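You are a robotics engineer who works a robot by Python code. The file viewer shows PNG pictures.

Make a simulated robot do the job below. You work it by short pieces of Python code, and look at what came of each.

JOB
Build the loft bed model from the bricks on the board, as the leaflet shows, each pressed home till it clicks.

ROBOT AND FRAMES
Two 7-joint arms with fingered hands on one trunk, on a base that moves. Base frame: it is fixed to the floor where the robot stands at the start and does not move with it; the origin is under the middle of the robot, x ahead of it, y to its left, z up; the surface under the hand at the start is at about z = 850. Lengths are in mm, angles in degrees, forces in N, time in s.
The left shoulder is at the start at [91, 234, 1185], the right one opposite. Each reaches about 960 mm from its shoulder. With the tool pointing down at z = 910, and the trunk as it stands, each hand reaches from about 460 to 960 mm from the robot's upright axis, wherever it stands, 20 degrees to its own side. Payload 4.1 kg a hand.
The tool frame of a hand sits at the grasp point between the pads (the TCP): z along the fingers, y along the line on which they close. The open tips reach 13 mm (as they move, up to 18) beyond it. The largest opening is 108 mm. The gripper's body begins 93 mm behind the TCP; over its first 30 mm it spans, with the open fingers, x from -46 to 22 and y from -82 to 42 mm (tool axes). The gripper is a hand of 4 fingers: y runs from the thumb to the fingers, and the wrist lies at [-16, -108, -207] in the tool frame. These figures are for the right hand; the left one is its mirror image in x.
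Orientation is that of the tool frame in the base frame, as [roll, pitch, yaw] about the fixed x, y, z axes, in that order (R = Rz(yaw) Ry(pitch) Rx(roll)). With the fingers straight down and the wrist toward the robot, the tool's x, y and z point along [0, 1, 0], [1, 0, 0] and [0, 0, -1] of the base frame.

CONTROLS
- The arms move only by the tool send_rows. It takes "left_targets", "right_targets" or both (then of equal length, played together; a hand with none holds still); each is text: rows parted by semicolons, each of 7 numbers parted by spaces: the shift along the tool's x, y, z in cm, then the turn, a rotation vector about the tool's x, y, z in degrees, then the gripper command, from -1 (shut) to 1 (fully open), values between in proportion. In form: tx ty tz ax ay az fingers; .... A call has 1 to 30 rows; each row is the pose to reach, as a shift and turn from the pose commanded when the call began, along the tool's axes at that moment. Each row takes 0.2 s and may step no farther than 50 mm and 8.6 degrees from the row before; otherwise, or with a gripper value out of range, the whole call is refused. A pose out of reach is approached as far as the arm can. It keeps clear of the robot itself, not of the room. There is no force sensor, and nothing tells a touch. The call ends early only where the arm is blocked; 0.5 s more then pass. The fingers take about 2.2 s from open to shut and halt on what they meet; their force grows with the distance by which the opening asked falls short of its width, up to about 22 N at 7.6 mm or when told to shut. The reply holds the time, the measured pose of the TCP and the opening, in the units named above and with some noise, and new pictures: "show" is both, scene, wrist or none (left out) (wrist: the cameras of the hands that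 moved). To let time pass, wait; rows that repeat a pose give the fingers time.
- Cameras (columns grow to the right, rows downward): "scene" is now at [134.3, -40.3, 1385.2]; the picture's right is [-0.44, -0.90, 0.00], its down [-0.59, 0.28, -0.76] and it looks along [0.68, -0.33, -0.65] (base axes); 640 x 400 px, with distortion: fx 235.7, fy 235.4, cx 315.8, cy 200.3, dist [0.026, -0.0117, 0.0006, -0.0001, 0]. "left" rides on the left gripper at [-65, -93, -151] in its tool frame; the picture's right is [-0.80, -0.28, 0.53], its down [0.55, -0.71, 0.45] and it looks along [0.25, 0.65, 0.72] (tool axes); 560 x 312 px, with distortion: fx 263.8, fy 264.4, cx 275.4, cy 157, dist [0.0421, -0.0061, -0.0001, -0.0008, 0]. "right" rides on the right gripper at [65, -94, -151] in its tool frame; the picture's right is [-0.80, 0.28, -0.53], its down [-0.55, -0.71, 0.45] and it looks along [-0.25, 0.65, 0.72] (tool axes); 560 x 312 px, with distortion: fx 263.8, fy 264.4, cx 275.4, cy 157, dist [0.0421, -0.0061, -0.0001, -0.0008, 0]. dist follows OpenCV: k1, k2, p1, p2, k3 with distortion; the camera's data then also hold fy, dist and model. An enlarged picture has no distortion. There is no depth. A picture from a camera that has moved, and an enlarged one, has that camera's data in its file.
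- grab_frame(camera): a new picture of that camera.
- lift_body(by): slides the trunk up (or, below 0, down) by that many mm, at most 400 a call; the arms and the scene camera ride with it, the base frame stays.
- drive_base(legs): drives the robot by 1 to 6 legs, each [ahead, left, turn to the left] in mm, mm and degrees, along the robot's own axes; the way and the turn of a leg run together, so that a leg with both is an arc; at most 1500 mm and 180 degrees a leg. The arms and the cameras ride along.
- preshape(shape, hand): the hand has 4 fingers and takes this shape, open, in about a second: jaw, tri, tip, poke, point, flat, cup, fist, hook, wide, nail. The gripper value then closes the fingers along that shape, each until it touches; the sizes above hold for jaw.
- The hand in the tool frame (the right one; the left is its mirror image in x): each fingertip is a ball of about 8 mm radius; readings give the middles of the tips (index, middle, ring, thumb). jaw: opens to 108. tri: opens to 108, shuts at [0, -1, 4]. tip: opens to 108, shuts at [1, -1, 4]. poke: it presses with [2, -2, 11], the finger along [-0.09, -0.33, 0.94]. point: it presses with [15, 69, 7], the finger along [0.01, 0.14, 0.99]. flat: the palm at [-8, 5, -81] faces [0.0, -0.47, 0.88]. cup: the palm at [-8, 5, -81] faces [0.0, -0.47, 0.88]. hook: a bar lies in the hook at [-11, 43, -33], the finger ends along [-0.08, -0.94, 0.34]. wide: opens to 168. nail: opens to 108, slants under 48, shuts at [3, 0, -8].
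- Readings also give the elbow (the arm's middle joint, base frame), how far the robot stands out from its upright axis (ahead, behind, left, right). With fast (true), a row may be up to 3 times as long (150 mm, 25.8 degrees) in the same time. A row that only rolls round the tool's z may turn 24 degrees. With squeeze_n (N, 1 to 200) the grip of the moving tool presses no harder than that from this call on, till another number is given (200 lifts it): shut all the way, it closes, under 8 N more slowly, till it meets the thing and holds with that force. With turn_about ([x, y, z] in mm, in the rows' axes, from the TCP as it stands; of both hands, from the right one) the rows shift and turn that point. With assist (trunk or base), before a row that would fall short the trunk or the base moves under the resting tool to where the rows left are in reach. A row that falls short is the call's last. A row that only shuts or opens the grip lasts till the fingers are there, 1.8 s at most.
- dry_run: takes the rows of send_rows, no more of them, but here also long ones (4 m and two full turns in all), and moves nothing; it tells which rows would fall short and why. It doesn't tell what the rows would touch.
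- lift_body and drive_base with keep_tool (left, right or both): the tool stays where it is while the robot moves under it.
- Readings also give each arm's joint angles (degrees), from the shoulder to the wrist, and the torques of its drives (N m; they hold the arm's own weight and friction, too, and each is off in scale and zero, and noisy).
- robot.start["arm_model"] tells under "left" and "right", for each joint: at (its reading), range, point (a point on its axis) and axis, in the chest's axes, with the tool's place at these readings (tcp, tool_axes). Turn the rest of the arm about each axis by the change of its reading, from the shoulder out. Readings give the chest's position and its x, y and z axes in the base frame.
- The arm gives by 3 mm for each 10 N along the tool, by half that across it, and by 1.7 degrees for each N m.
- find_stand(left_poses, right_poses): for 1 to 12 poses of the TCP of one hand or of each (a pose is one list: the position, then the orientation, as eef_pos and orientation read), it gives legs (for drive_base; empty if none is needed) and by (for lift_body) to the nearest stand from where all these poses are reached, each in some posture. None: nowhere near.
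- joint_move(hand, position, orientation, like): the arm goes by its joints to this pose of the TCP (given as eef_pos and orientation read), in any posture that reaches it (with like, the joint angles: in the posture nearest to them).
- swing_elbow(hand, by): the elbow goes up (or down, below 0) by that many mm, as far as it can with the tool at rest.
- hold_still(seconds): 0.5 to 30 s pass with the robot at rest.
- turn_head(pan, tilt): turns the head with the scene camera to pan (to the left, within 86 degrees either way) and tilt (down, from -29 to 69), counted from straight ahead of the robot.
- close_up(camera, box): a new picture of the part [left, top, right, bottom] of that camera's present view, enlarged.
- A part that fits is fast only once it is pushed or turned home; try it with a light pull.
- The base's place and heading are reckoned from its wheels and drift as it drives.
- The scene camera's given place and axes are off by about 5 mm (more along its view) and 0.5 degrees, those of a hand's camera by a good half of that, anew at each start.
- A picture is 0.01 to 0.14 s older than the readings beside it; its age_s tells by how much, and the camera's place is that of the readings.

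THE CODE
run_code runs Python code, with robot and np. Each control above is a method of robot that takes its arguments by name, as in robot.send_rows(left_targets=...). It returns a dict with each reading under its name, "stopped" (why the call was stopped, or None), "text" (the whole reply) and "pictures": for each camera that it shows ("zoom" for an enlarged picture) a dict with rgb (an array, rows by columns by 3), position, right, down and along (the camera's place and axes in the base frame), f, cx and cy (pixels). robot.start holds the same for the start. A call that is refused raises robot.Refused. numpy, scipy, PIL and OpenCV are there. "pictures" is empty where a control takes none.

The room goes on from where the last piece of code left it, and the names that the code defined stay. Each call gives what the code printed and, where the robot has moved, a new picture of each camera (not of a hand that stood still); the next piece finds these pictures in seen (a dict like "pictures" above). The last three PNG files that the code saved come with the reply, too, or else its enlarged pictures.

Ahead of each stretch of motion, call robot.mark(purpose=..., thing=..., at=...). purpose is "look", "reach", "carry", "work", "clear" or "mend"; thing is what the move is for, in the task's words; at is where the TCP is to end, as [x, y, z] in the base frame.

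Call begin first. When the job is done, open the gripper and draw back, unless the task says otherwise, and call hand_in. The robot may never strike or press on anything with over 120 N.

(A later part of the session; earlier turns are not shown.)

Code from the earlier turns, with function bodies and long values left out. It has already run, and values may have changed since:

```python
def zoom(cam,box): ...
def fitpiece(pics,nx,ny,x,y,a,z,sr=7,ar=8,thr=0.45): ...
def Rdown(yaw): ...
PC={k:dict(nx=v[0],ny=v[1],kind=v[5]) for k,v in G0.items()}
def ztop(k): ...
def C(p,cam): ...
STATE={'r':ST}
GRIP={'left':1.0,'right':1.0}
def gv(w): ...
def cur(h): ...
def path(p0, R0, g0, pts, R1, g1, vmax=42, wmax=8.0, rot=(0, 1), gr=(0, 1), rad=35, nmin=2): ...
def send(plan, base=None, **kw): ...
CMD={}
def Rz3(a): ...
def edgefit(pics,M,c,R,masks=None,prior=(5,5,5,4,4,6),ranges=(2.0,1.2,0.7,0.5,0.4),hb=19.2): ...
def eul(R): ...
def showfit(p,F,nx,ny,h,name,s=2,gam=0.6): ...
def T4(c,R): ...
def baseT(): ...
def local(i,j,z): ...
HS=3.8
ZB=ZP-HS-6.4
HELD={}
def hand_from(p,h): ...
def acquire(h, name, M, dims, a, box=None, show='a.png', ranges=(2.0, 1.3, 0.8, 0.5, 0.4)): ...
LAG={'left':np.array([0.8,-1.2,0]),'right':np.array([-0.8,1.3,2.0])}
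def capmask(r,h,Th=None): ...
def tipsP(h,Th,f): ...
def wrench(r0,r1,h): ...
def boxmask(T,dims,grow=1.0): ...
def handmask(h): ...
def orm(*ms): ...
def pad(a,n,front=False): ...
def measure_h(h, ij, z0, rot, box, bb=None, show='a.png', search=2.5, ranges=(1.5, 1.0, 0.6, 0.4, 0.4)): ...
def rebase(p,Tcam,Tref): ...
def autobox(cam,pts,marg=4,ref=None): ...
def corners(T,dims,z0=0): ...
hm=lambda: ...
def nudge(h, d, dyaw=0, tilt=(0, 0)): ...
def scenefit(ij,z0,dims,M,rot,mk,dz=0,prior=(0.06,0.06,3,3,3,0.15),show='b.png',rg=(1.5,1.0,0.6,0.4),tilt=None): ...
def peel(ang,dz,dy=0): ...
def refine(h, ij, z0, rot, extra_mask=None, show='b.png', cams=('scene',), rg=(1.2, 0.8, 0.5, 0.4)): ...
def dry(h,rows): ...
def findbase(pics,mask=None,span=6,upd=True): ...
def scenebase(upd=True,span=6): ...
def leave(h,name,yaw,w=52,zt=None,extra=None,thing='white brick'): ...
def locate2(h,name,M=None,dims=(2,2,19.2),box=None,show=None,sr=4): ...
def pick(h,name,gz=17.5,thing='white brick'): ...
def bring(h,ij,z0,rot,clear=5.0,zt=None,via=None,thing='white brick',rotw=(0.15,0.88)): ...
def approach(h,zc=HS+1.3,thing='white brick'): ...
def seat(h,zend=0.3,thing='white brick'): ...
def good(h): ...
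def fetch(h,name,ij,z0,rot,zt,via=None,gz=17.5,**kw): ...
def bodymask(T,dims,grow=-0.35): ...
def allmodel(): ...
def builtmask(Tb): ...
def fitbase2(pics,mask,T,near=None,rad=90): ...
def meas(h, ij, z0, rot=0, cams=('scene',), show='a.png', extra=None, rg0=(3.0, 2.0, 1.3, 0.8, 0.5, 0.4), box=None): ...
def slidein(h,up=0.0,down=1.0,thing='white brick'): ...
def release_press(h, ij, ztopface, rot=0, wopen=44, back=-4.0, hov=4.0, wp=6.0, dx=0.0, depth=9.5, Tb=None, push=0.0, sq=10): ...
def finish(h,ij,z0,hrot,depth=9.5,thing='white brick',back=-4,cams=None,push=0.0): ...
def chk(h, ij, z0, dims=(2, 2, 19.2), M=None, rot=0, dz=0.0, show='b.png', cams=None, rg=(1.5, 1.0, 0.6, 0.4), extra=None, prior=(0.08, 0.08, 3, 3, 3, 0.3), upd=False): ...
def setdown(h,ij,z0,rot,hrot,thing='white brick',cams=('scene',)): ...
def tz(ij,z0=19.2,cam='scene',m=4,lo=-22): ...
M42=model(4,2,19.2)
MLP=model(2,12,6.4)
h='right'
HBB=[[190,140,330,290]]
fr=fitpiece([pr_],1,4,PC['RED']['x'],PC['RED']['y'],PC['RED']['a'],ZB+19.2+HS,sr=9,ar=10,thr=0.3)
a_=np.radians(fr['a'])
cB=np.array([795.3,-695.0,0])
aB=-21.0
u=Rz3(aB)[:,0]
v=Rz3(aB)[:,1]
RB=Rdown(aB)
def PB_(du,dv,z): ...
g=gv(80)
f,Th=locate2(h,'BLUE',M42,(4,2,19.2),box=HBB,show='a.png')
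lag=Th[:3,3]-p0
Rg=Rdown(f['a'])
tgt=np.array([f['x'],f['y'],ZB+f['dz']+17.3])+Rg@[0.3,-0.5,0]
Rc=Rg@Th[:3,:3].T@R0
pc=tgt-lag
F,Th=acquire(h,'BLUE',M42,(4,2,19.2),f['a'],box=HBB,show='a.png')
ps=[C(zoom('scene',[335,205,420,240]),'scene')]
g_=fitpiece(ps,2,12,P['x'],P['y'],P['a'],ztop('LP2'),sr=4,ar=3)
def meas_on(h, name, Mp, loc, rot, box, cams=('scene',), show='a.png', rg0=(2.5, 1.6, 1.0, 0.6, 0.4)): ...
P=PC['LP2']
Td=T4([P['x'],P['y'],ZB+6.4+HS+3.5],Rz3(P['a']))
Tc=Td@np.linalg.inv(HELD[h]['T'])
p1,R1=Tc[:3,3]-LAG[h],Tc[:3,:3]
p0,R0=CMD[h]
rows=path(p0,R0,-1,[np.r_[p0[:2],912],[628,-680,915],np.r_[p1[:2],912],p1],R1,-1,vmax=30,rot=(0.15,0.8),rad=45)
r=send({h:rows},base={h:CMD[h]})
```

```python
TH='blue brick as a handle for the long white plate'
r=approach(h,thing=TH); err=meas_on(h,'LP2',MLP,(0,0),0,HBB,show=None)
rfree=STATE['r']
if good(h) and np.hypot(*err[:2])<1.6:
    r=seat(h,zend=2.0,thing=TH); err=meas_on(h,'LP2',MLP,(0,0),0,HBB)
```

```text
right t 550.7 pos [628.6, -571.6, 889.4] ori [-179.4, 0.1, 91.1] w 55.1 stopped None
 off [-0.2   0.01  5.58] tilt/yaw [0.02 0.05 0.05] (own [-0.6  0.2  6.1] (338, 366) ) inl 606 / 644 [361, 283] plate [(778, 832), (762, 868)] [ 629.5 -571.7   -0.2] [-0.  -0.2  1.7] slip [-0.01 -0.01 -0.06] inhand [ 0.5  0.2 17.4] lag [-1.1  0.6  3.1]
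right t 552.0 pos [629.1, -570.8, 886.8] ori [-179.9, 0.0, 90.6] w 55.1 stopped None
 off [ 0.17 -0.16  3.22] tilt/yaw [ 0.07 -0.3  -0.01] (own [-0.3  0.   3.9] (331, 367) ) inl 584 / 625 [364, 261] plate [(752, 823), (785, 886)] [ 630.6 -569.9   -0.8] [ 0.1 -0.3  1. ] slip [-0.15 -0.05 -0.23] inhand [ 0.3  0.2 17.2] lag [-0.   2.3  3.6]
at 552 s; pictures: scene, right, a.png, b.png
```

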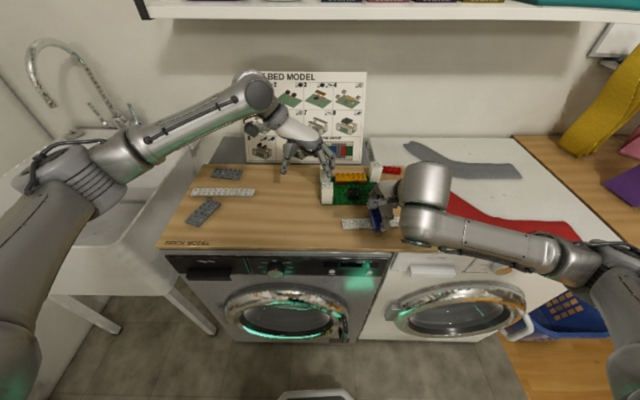

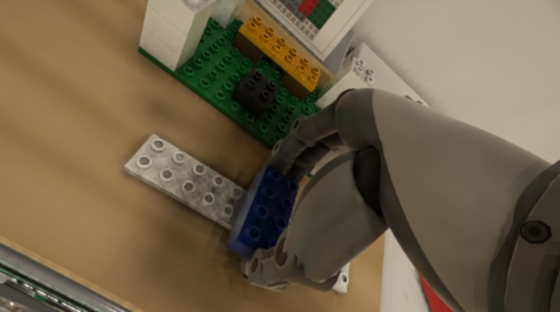

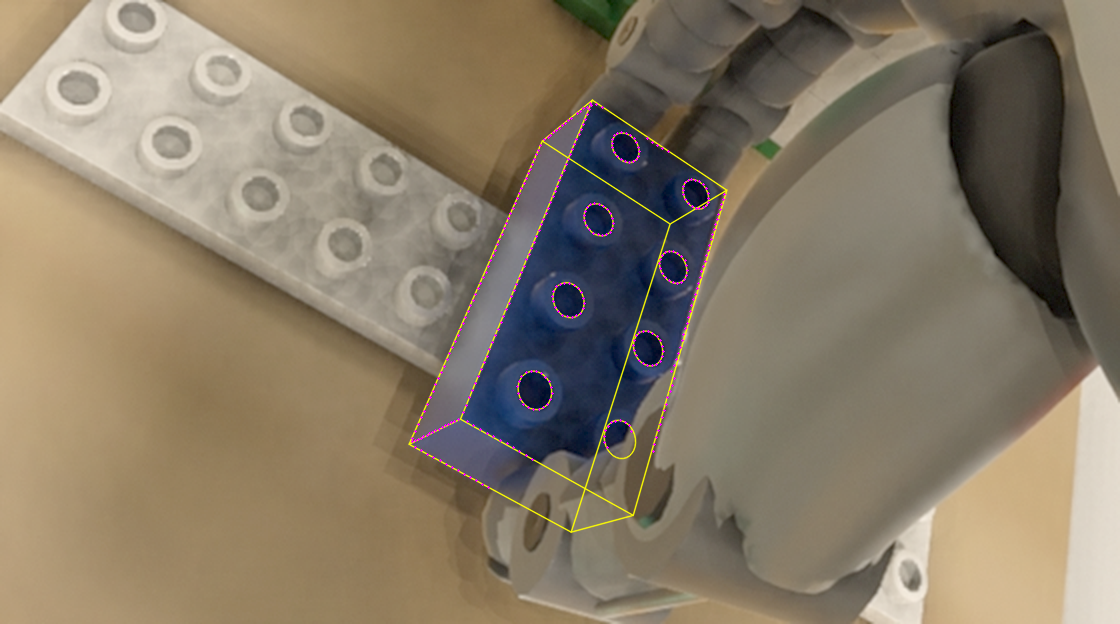

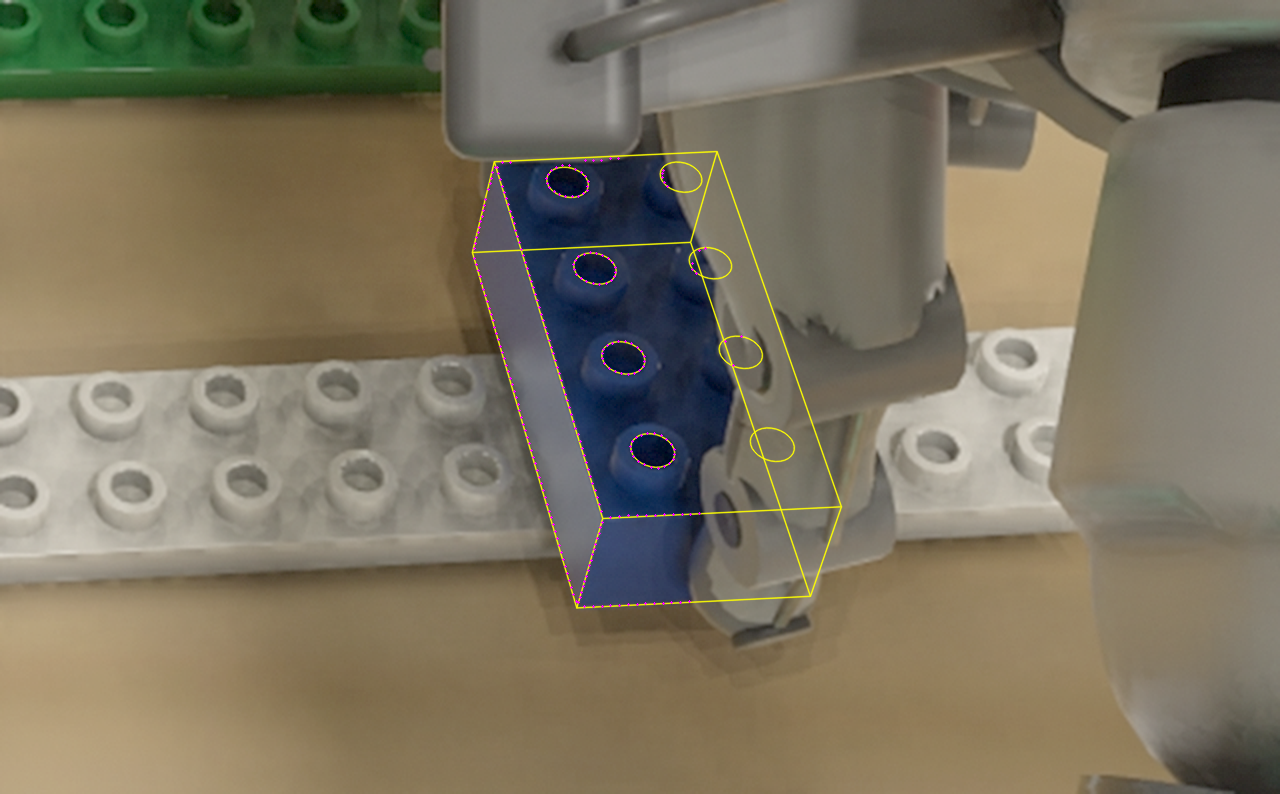

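```python
p0,R0=CMD[h]
robot.mark(purpose='work',thing=TH,at=(cur(h)[0]-[0,0,1]).tolist())
r=send({h:[(p0-[0,0,1.8],R0,-1),(p0-[0,0,3.5],R0,-1)]},base={h:CMD[h]}); print(wrench(rfree,r,h)[0],r['right_fingertips'])
err=meas_on(h,'LP2',MLP,(0,0),0,HBB,show=None)
```

```text
right t 552.9 pos [629.1, -571.3, 886.8] ori [-179.9, 0.0, 90.6] w 54.8 stopped None
[0.85 0.33 7.62 0.02 0.34 0.1 ] [[8.7, 36.3, 4.5], [-8.8, 35.6, 3.5], [-27.9, -5.1, -71.5], [-4.3, -38.0, 2.0]]
 off [ 0.34 -0.25  2.54] tilt/yaw [ 0.89 -0.39  0.05] (own [-0.3 -0.   3.4] (326, 370) ) inl 580 / 625 [364, 261] plate [(761, 819), (789, 877)] [ 631.  -571.8   -0.3] [ 0.1 -0.3  1. ] slip [ 0.19 -0.1  -0.51] inhand [ 0.5  0.1 16.7] lag [0.4 0.2 6.6]
at 553 s; pictures: scene, 1365_zoom.png, 1367_zoom.png, 1368_zoom.png
```

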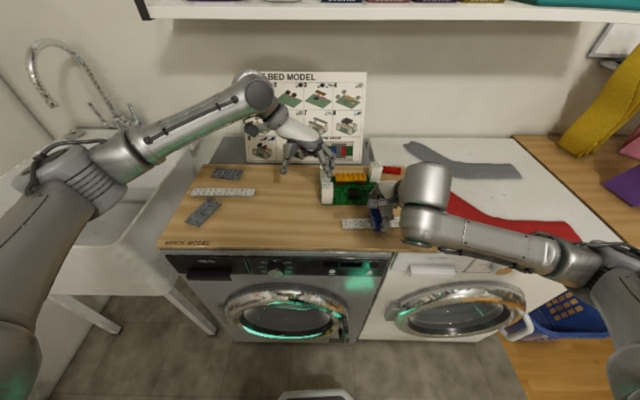

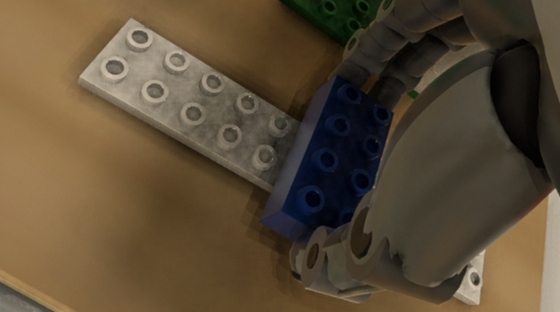

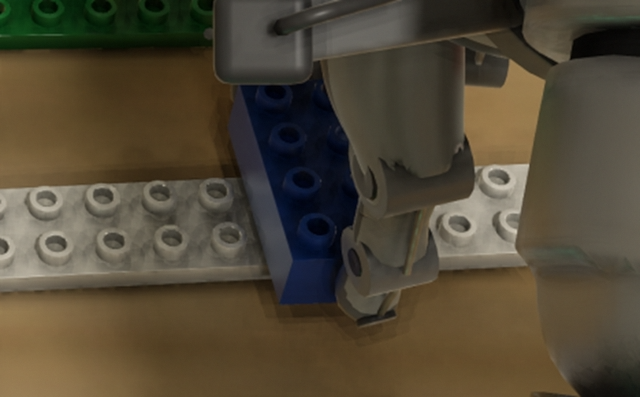

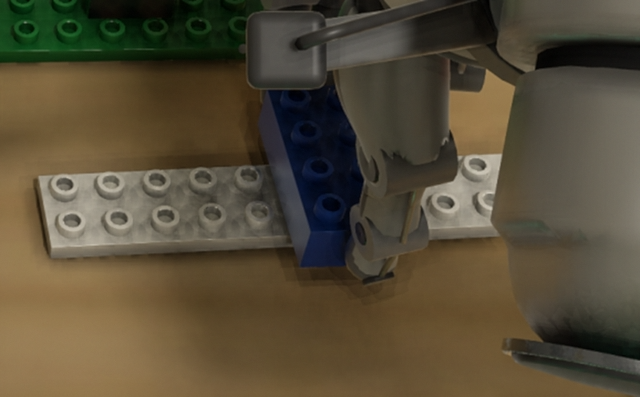

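```python
p0,R0=CMD[h]
r=send({h:[(p0-[0,0,2.2],R0,-1)]},base={h:CMD[h]}); print(wrench(rfree,r,h)[0],r['right_fingertips'])
err=meas_on(h,'LP2',MLP,(0,0),0,HBB,show='a.png')
```

```text
right t 553.6 pos [629.8, -572.3, 885.6] ori [-179.9, 0.0, 90.6] w 54.6 stopped None
[ 0.89  0.5   8.73 -0.07  0.48  0.05] [[10.2, 37.1, 4.3], [-8.8, 35.6, 3.5], [-27.9, -5.1, -71.5], [-4.3, -38.0, 2.0]]
 off [-0.   -0.08  1.3 ] tilt/yaw [ 1.29 -0.12  0.12] (own [-0.2  0.   1.5] (312, 367) ) inl 557 / 631 [367, 264] plate [(761, 814), (765, 869)] [ 630.4 -569.8   -1.4] [ 0.1 -0.2  1.1] slip [ 0.15 -0.07 -0.07] inhand [ 0.7  0.  16.6] lag [-0.   2.   5.8]
at 554 s; pictures: scene, a.png, b.png
```

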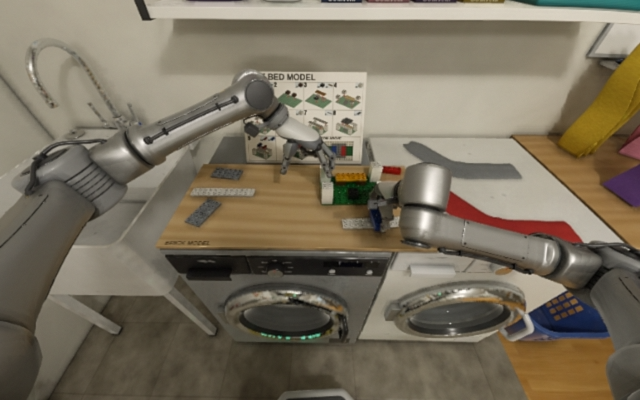

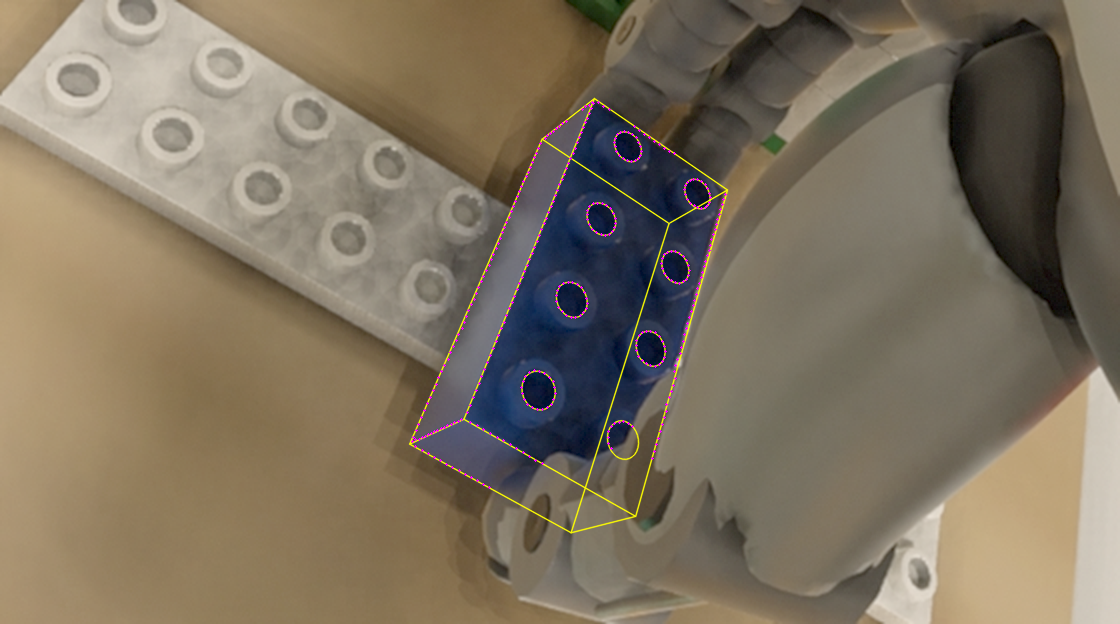

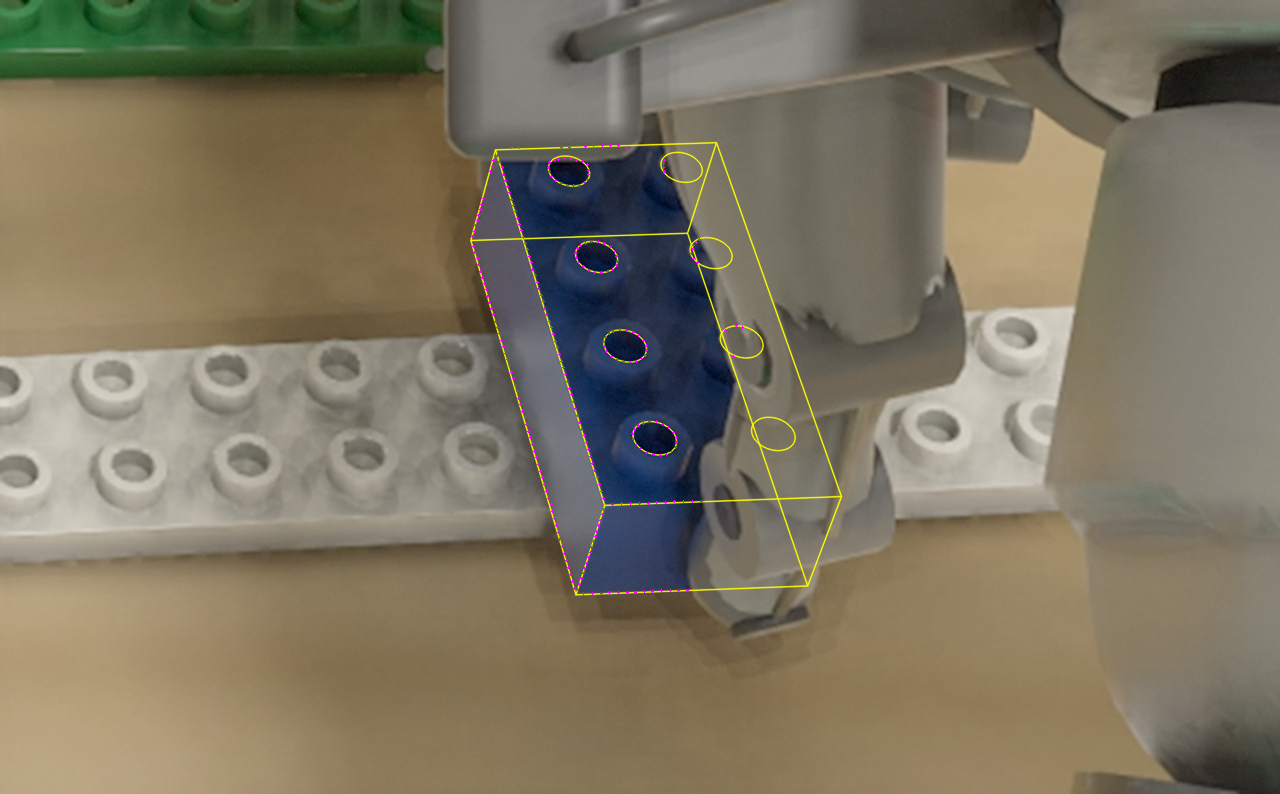

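```python
H=HELD[h]; HANDLE=dict(T=H['T'].copy(),M=M42,dims=(4,2,19.2),name='BLUE')
HELD[h]=dict(T=np.linalg.inv(H['Th'])@H['Tl'],M=MLP,dims=(2,12,6.4),name='LP2')
LPB=[[110,120,260,250],[250,220,370,312]]
hmask=lambda Th: boxmask(Th@HANDLE['T'],HANDLE['dims'])
def hang(h,box,show='a.png',rg=(3.0,2.0,1.2,0.7,0.4)):
    H=HELD[h]; pH=[C(zoom(h,b),h) for b in HBB]; ps=[C(zoom(h,b),h) for b in box]; Th=hand_from(ps[0],h); mk=capmask(STATE['r'],h,Th)
    T0=Th@HANDLE['T']; Fh=edgefit(pH,HANDLE['M'],T0[:3,3],T0[:3,:3],[mk],ranges=(2.5,1.6,1.0,0.6,0.4),hb=19.2); Tn=np.linalg.inv(Th)@T4(Fh['c'],Fh['R'])
    H['T']=Tn@np.linalg.inv(HANDLE['T'])@H['T']; slip=Tn[:3,3]-HANDLE['T'][:3,3]; HANDLE['T']=Tn
    T0=Th@H['T']; F=edgefit(ps,H['M'],T0[:3,3],T0[:3,:3],[orm(mk,hmask(Th))]*len(ps),ranges=rg,hb=6.4); Tp=T4(F['c'],F['R']); H['T']=np.linalg.inv(Th)@Tp; E=np.linalg.inv(Tp)@Th@Tn
    print(' plate',(F['c']-[0,0,ZB]).round(1),eul(F['R']).round(2),F['inl'],'/',F['n'],'handle on plate',E[:3,3].round(2),eul(E[:3,:3]).round(1),Fh['inl'],'/',Fh['n'],'slip',slip.round(2),'inhand',Tn[:3,3].round(1))
    if show: showfit(ps[0],F,*H['dims'],show)
    return F
p0,R0=CMD[h]
robot.mark(purpose='carry',thing='long white plate',at=(cur(h)[0]+[0,0,10]).tolist())
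r=send({h:[(p0+[0,0,z],R0,-1) for z in (3,6,10,14)]},base={h:CMD[h]})
F=hang(h,LPB)
```

```text
right t 554.9 pos [628.6, -572.0, 895.2] ori [-179.8, 0.2, 90.5] w 54.4 stopped None
 plate [ 629.6 -571.3    8.7] [-1.45  0.1   1.05] 417 / 430 handle on plate [-0.03  0.04  7.66] [ 1.5 -0.3  0. ] 334 / 362 slip [-0.23  0.31  0.85] inhand [ 0.4  0.3 17.5]
at 555 s; pictures: scene, right, a.png
```

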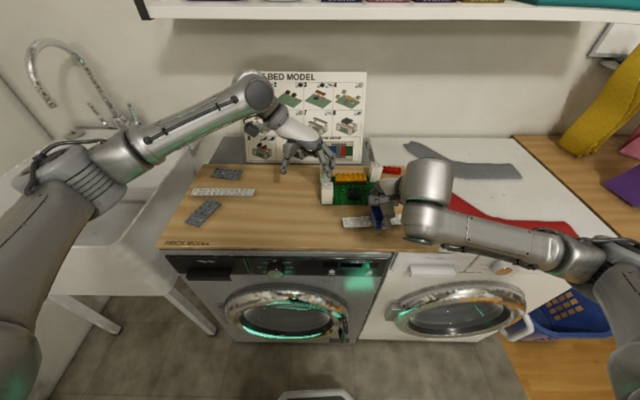

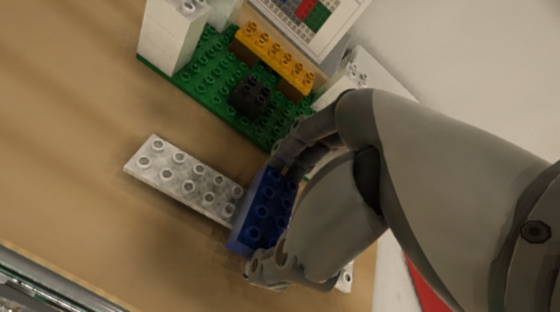

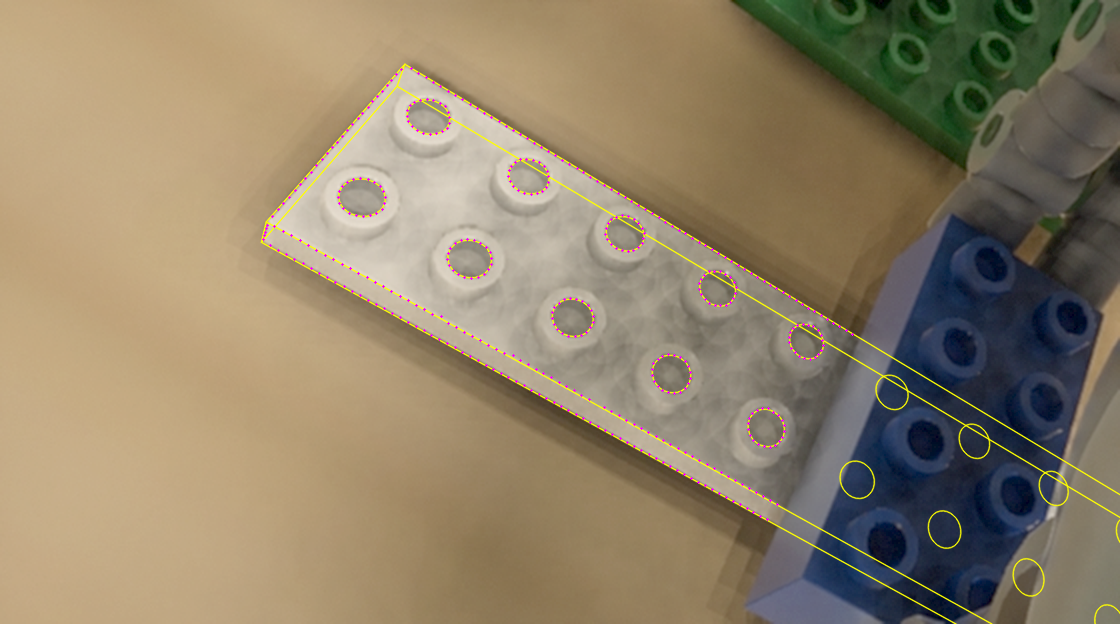

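```python
ij=(5.5,0.5); z0=57.6; rot=0; TH='long white plate'
H=HELD[h]; Td=baseT()@T4(local(*ij,z0+HS+4.5),Rz3(rot)); Tc=Td@np.linalg.inv(H['T']); p1,R1=Tc[:3,3]-LAG[h],Tc[:3,:3]; p0,R0=CMD[h]
rows=path(p0,R0,-1,[np.r_[p0[:2],965],np.r_[p1[:2],965],p1],R1,-1,vmax=22,rot=(0.1,0.7),rad=18); dry(h,rows)
robot.mark(purpose='carry',thing=TH,at=(p1+LAG[h]).tolist())
r=send({h:rows},base={h:CMD[h]})
F=hang(h,LPB,show=None); err=meas(h,ij,z0,rot,extra=hmask,box=LPB,rg0=(1.5,1.0,0.6,0.4))
```

```text
12 every row is in reach
right fingertips at the last pose, as now bent (base frame): [[755.0, -511.0, 955.0], [754.0, -530.0, 954.0], [712.0, -548.0, 1029.0], [680.0, -523.0, 955.0]]
right t 557.8 pos [717.8, -520.3, 957.4] ori [-179.9, -1.2, 88.3] w 54.4 stopped None
 plate [ 718.6 -520.4   73.1] [-0.62 -0.03 -1.32] 375 / 398 handle on plate [-0.12  0.28  7.69] [ 1.9 -0.1  0.3] 346 / 372 slip [ 0.22 -0.4  -0.6 ] inhand [ 0.6 -0.1 16.9]
 off [-0.03 -0.17  8.8 ] tilt/yaw [-0.28  0.04  0.04] (own [-0.2 -0.   9.6] (348, 362) ) inl 789 / 964 [362, 0, 602] model [(1196, 1361), (1946, 2358)] slip [-0.   -0.01 -0.01] inhand [ 0.2  0.  24.5] base [ 0.2 -0.2 -0.4] 0.21 lag [-0.8 -0.3  2.5]
at 558 s; pictures: scene, right, a.png, b.png
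```

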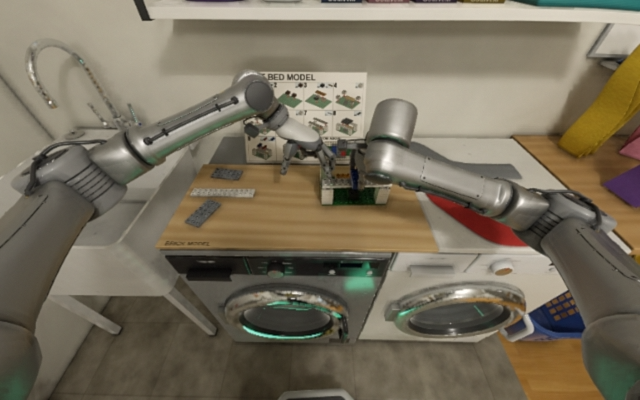

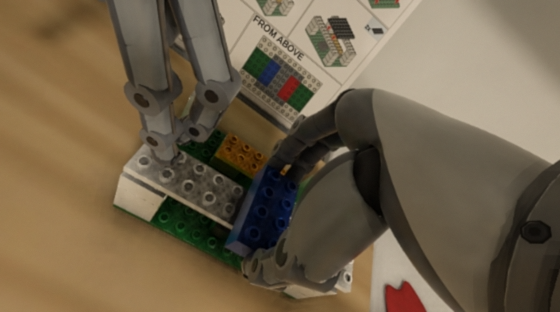

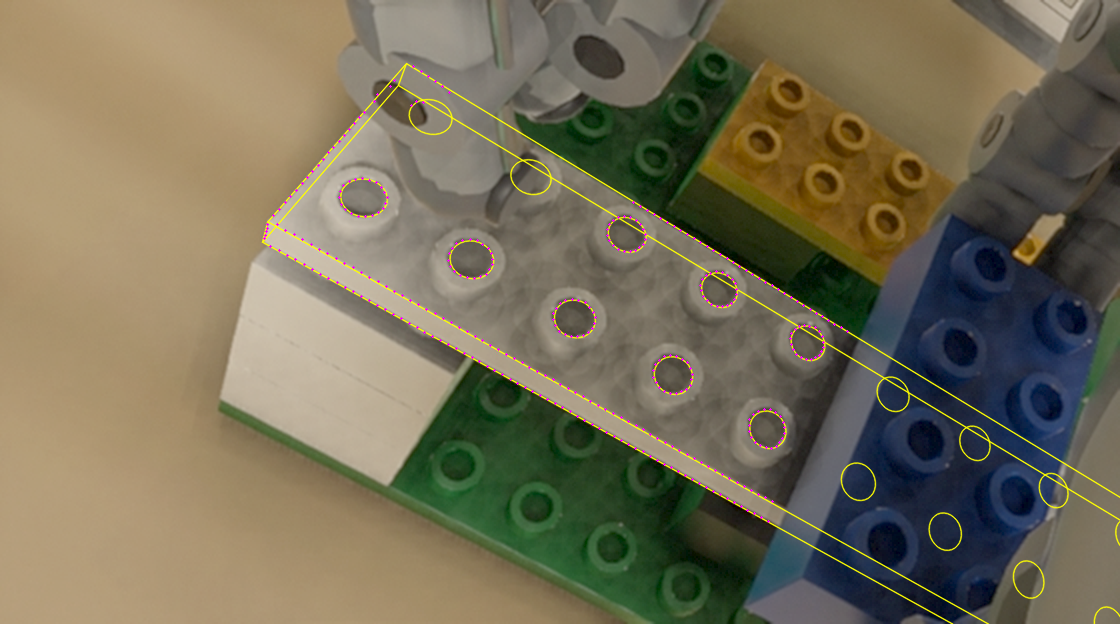

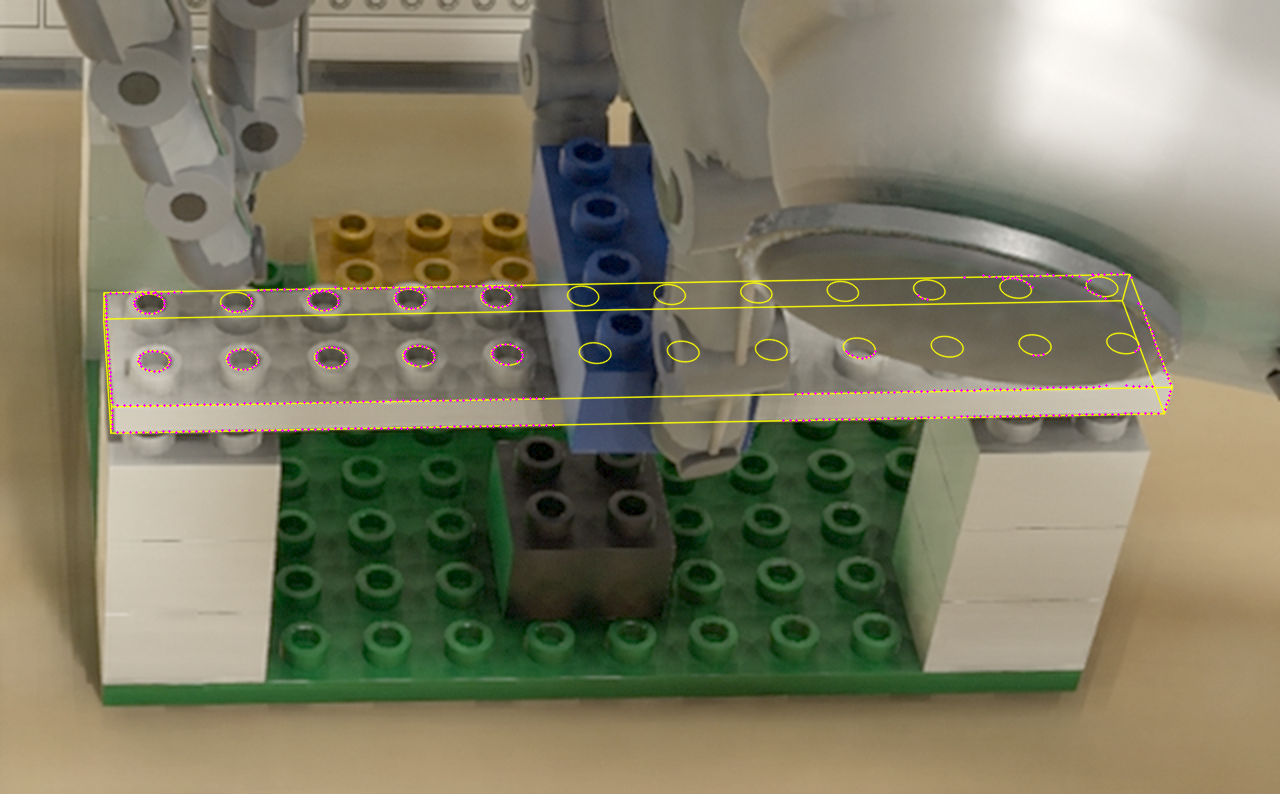

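```python
def ends(e,L=80): 
    t=np.radians(e[3]); y=np.radians(e[5]); return 'left end',np.round([e[0]-L*y,e[1],e[2]+L*t],2),'right end',np.round([e[0]+L*y,e[1],e[2]-L*t],2)
r=approach(h,zc=HS+1.5,thing=TH); rfree=STATE['r']
F=hang(h,LPB,show=None); err=meas(h,ij,z0,rot,extra=hmask,box=LPB[:1],rg0=(1.5,1.0,0.6,0.4),cams=('scene','left')); print(ends(err))
```

```text
right t 558.5 pos [718.7, -519.1, 956.1] ori [-179.9, -1.7, 88.3] w 54.4 stopped None
 plate [ 719.9 -518.9   69.5] [ 0.1   0.03 -1.33] 374 / 398 handle on plate [-0.23  0.25  7.91] [ 1.7 -0.2  0.1] 348 / 371 slip [-0.02 -0.01 -0.03] inhand [ 0.6 -0.1 16.8]
 off [0.16 0.47 5.93] tilt/yaw [ 0.12 -0.23 -0.08] (own [-0.   1.   6.4] (348, 358) ) inl 1187 / 1513 [346, 607, 560] model [(1125, 1290), (1904, 2343), (1504, 1690)] slip [-0.01 -0.04 -0.08] inhand [ 0.2  0.1 24.7] base [ 1.2  0.3 -0.8] 0.22 lag [0.3 0.7 2.6]
('left end', array([0.27, 0.47, 6.1 ]), 'right end', array([0.05, 0.47, 5.77]))
at 559 s; pictures: scene, right, a.png, b.png
```

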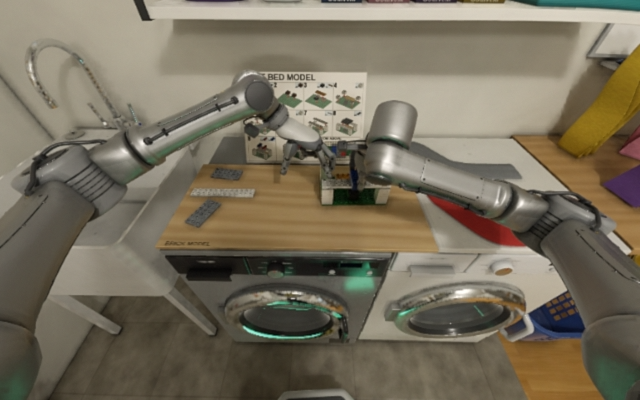

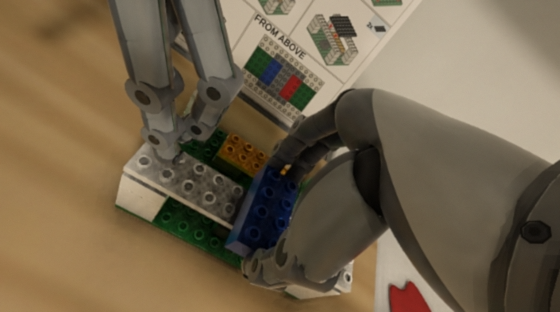

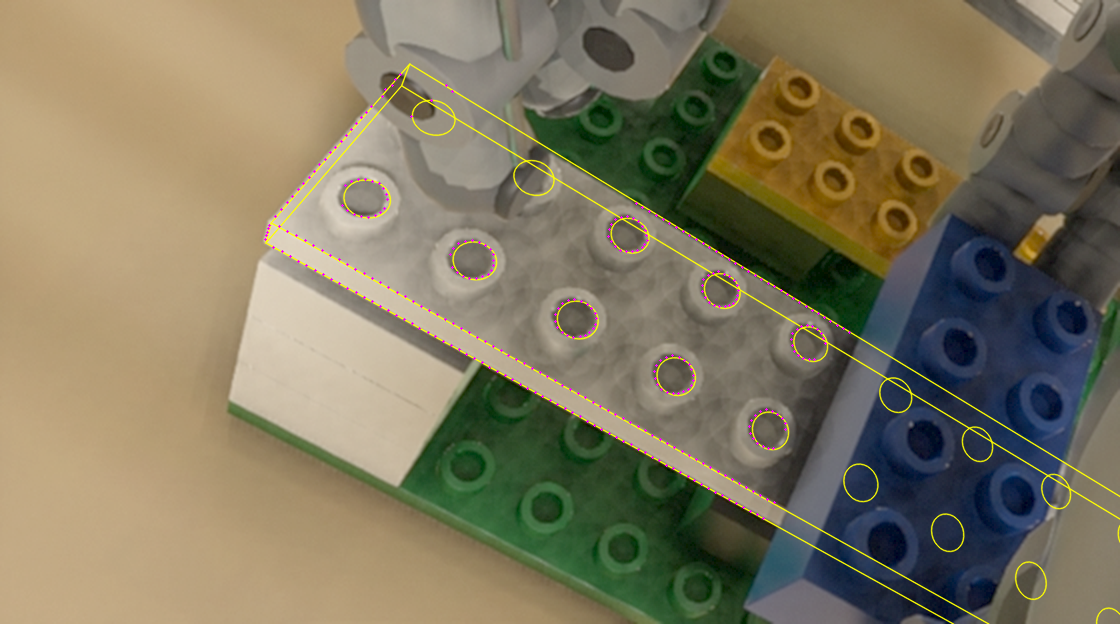

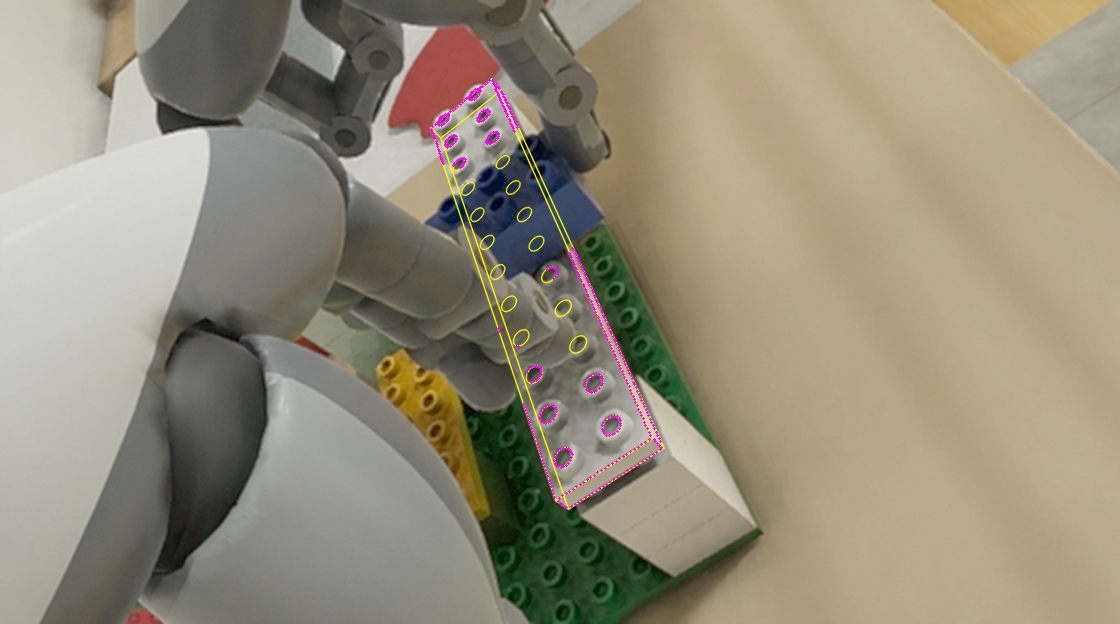

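```python
r=seat(h,zend=2.0,thing=TH); print(wrench(rfree,r,h)[0])
F=hang(h,LPB,show=None); err=meas(h,ij,z0,rot,extra=hmask,box=LPB[:1],rg0=(1.5,1.0,0.6,0.4),cams=('left','scene')); print(ends(err))
```

```text
right t 559.8 pos [717.3, -518.6, 952.8] ori [180.0, -1.7, 88.3] w 54.5 stopped None
[-1.27 -0.5   3.31  0.37 -0.29  0.17]
 plate [ 719.2 -518.7   67.7] [-0.27  0.1  -1.45] 378 / 393 handle on plate [-0.13  0.22  7.78] [ 1.9 -0.1  0.2] 329 / 367 slip [-0.19  0.2   0.03] inhand [ 0.4  0.1 16.9]
 off [-0.46  0.3   3.95] tilt/yaw [-0.27 -0.29 -0.43] (own [-0.3  0.8  4. ] (351, 359) ) inl 1116 / 1518 [348, 561, 609] model [(1187, 1353), (1526, 1717), (1900, 2310)] slip [0.   0.01 0.02] inhand [-0.   0.3 24.7] base [ 0.8  0.9 -0.4] 0.33 lag [-0.4  1.6  4.7]
('left end', array([0.14, 0.3 , 3.56]), 'right end', array([-1.06,  0.3 ,  4.33]))
at 560 s; pictures: scene, a.png, b.png
```

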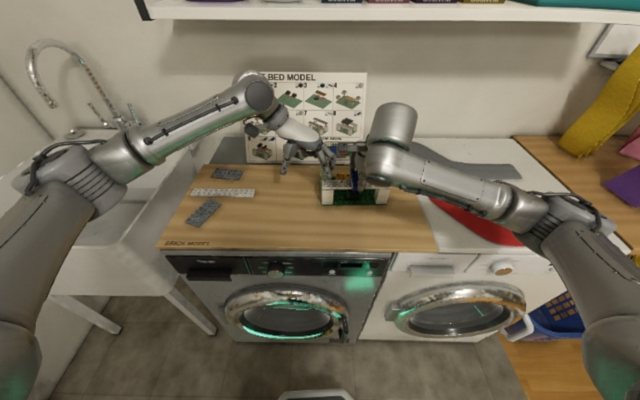

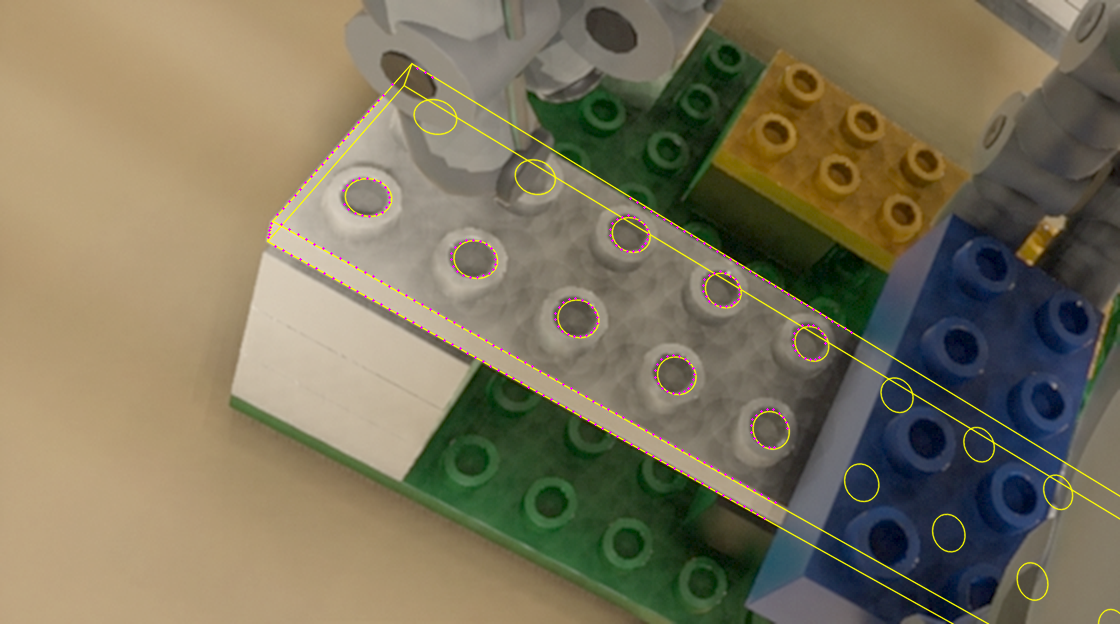

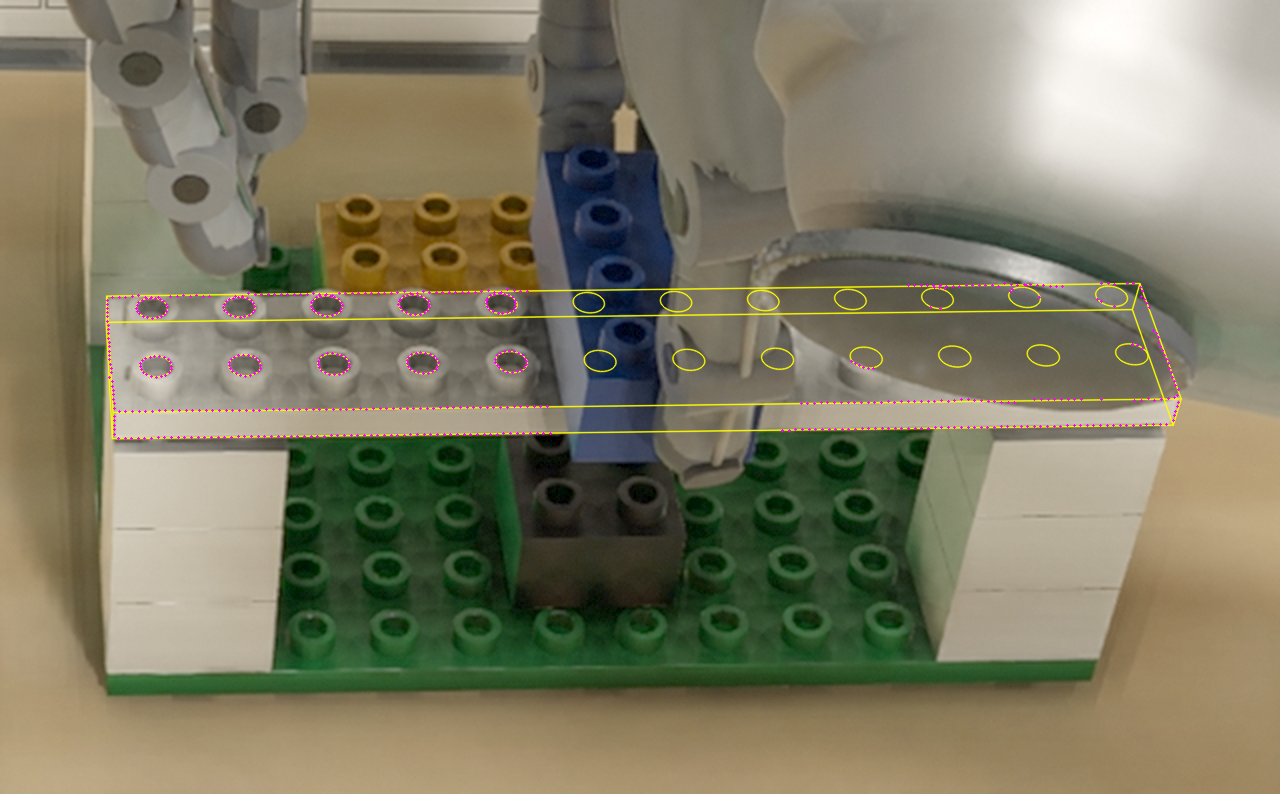

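```python
r=slidein(h,0.6,0.8,TH); print(wrench(rfree,r,h)[0])
F=hang(h,LPB,show=None); err=meas(h,ij,z0,rot,extra=hmask,box=LPB[:1],rg0=(1.5,1.0,0.6,0.4),cams=('left','scene')); print(ends(err))
```

```text
right t 561.1 pos [718.6, -519.8, 952.8] ori [180.0, -1.7, 88.3] w 54.4 stopped None
[-1.73 -0.05  4.52  0.16 -0.17  0.08]
 plate [ 720.2 -519.1   66.5] [-0.19  0.2  -1.25] 378 / 392 handle on plate [-0.14  0.22  7.76] [ 1.8 -0.2  0.2] 332 / 371 slip [ 0.06 -0.13 -0.03] inhand [ 0.5 -0.  16.8]
 off [-0.46  0.27  3.86] tilt/yaw [-0.27 -0.06 -0.43] (own [-0.3  0.8  3.9] (349, 358) ) inl 1108 / 1511 [347, 558, 606] model [(1236, 1415), (1524, 1710), (1862, 2259)] slip [-0.   -0.02 -0.04] inhand [ 0.1  0.1 24.6] base [ 1.8  0.6 -1.4] 0.48 lag [0.3 1.4 3.6]
('left end', array([0.14, 0.27, 3.48]), 'right end', array([-1.06,  0.27,  4.24]))
at 561 s; pictures: scene, a.png, b.png
```

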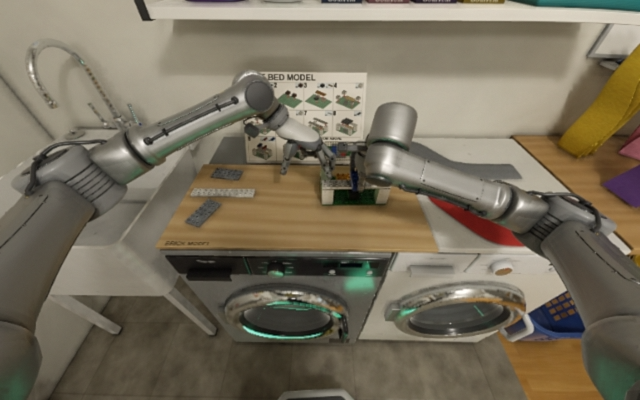

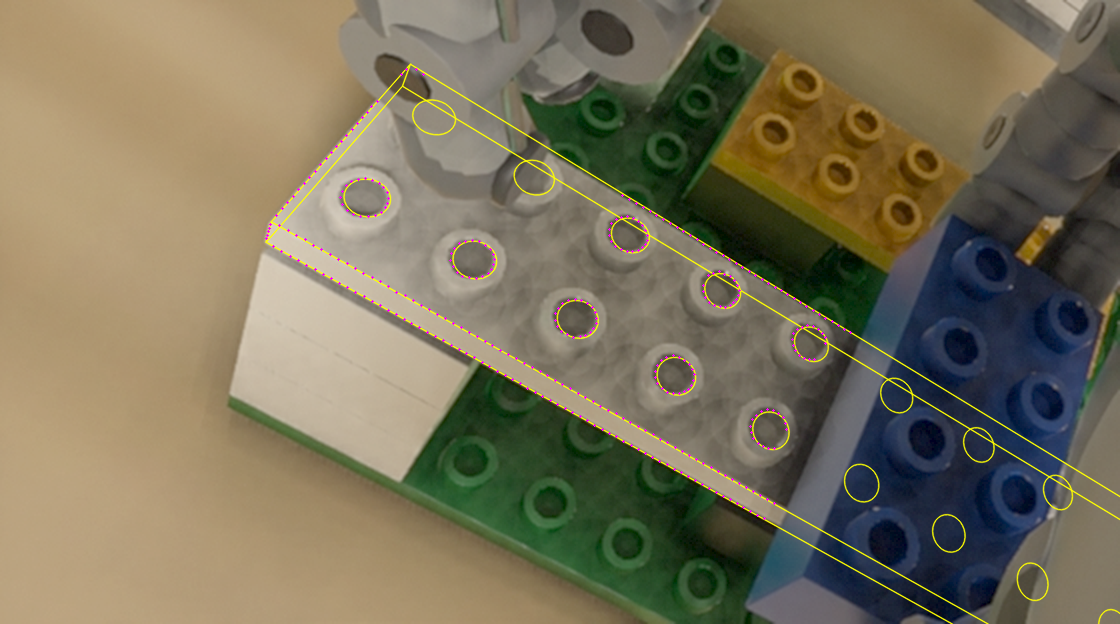

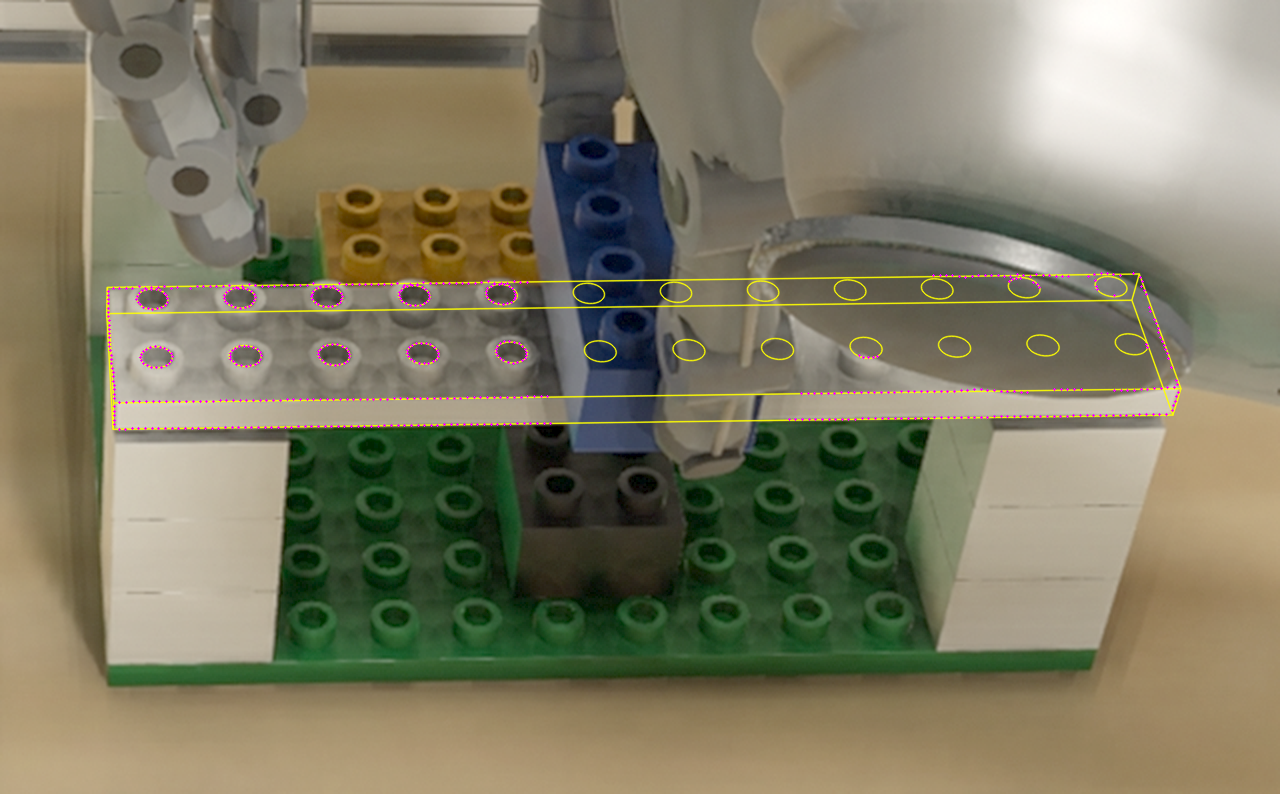

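```python
g=-1; a=nudge(h,[0,0,2.0],0,tilt=(-0.7,0)); b=nudge(h,[0.52,-0.1,2.0],0.45,tilt=(-0.7,0)); c=nudge(h,[0.52,-0.1,0.8],0.45,tilt=(-0.2,0)); d=nudge(h,[0.52,-0.1,-0.3],0.45,tilt=(0.2,0))
robot.mark(purpose='work',thing=TH,at=(d[0]+LAG[h]).tolist())
r=send({h:[(*a,g),(*a,g),(*b,g),(*b,g),(*c,g),(*d,g)]},base={h:CMD[h]}); print(wrench(rfree,r,h)[0])
F=hang(h,LPB,show=None); err=meas(h,ij,z0,rot,extra=hmask,box=LPB[:1],rg0=(1.5,1.0,0.6,0.4),cams=('left','scene')); print(ends(err))
```

```text
right t 562.8 pos [718.9, -520.0, 952.8] ori [-179.8, -1.3, 88.9] w 54.4 stopped None
[-2.08 -1.24  4.33  0.32 -0.25  0.08]
 plate [ 719.3 -518.5   66.9] [-0.35  0.22 -1.13] 378 / 391 handle on plate [0.03 0.26 7.49] [ 2.2 -0.2  0.4] 333 / 373 slip [ 0.15  0.04 -0.05] inhand [ 0.6  0.  16.8]
 off [-0.48  0.23  3.94] tilt/yaw [-0.38 -0.11 -0.53] (own [-0.5  0.7  4.3] (353, 358) ) inl 1116 / 1513 [349, 563, 601] model [(1229, 1398), (1482, 1652), (1908, 2275)] slip [-0. -0. -0.] inhand [ 0.2 -0.  24.3] base [ 1.1  1.6 -1.4] 0.73 lag [-1.   2.2  3.9]
('left end', array([0.26, 0.23, 3.41]), 'right end', array([-1.22,  0.23,  4.48]))
at 563 s; pictures: scene, a.png, b.png
```

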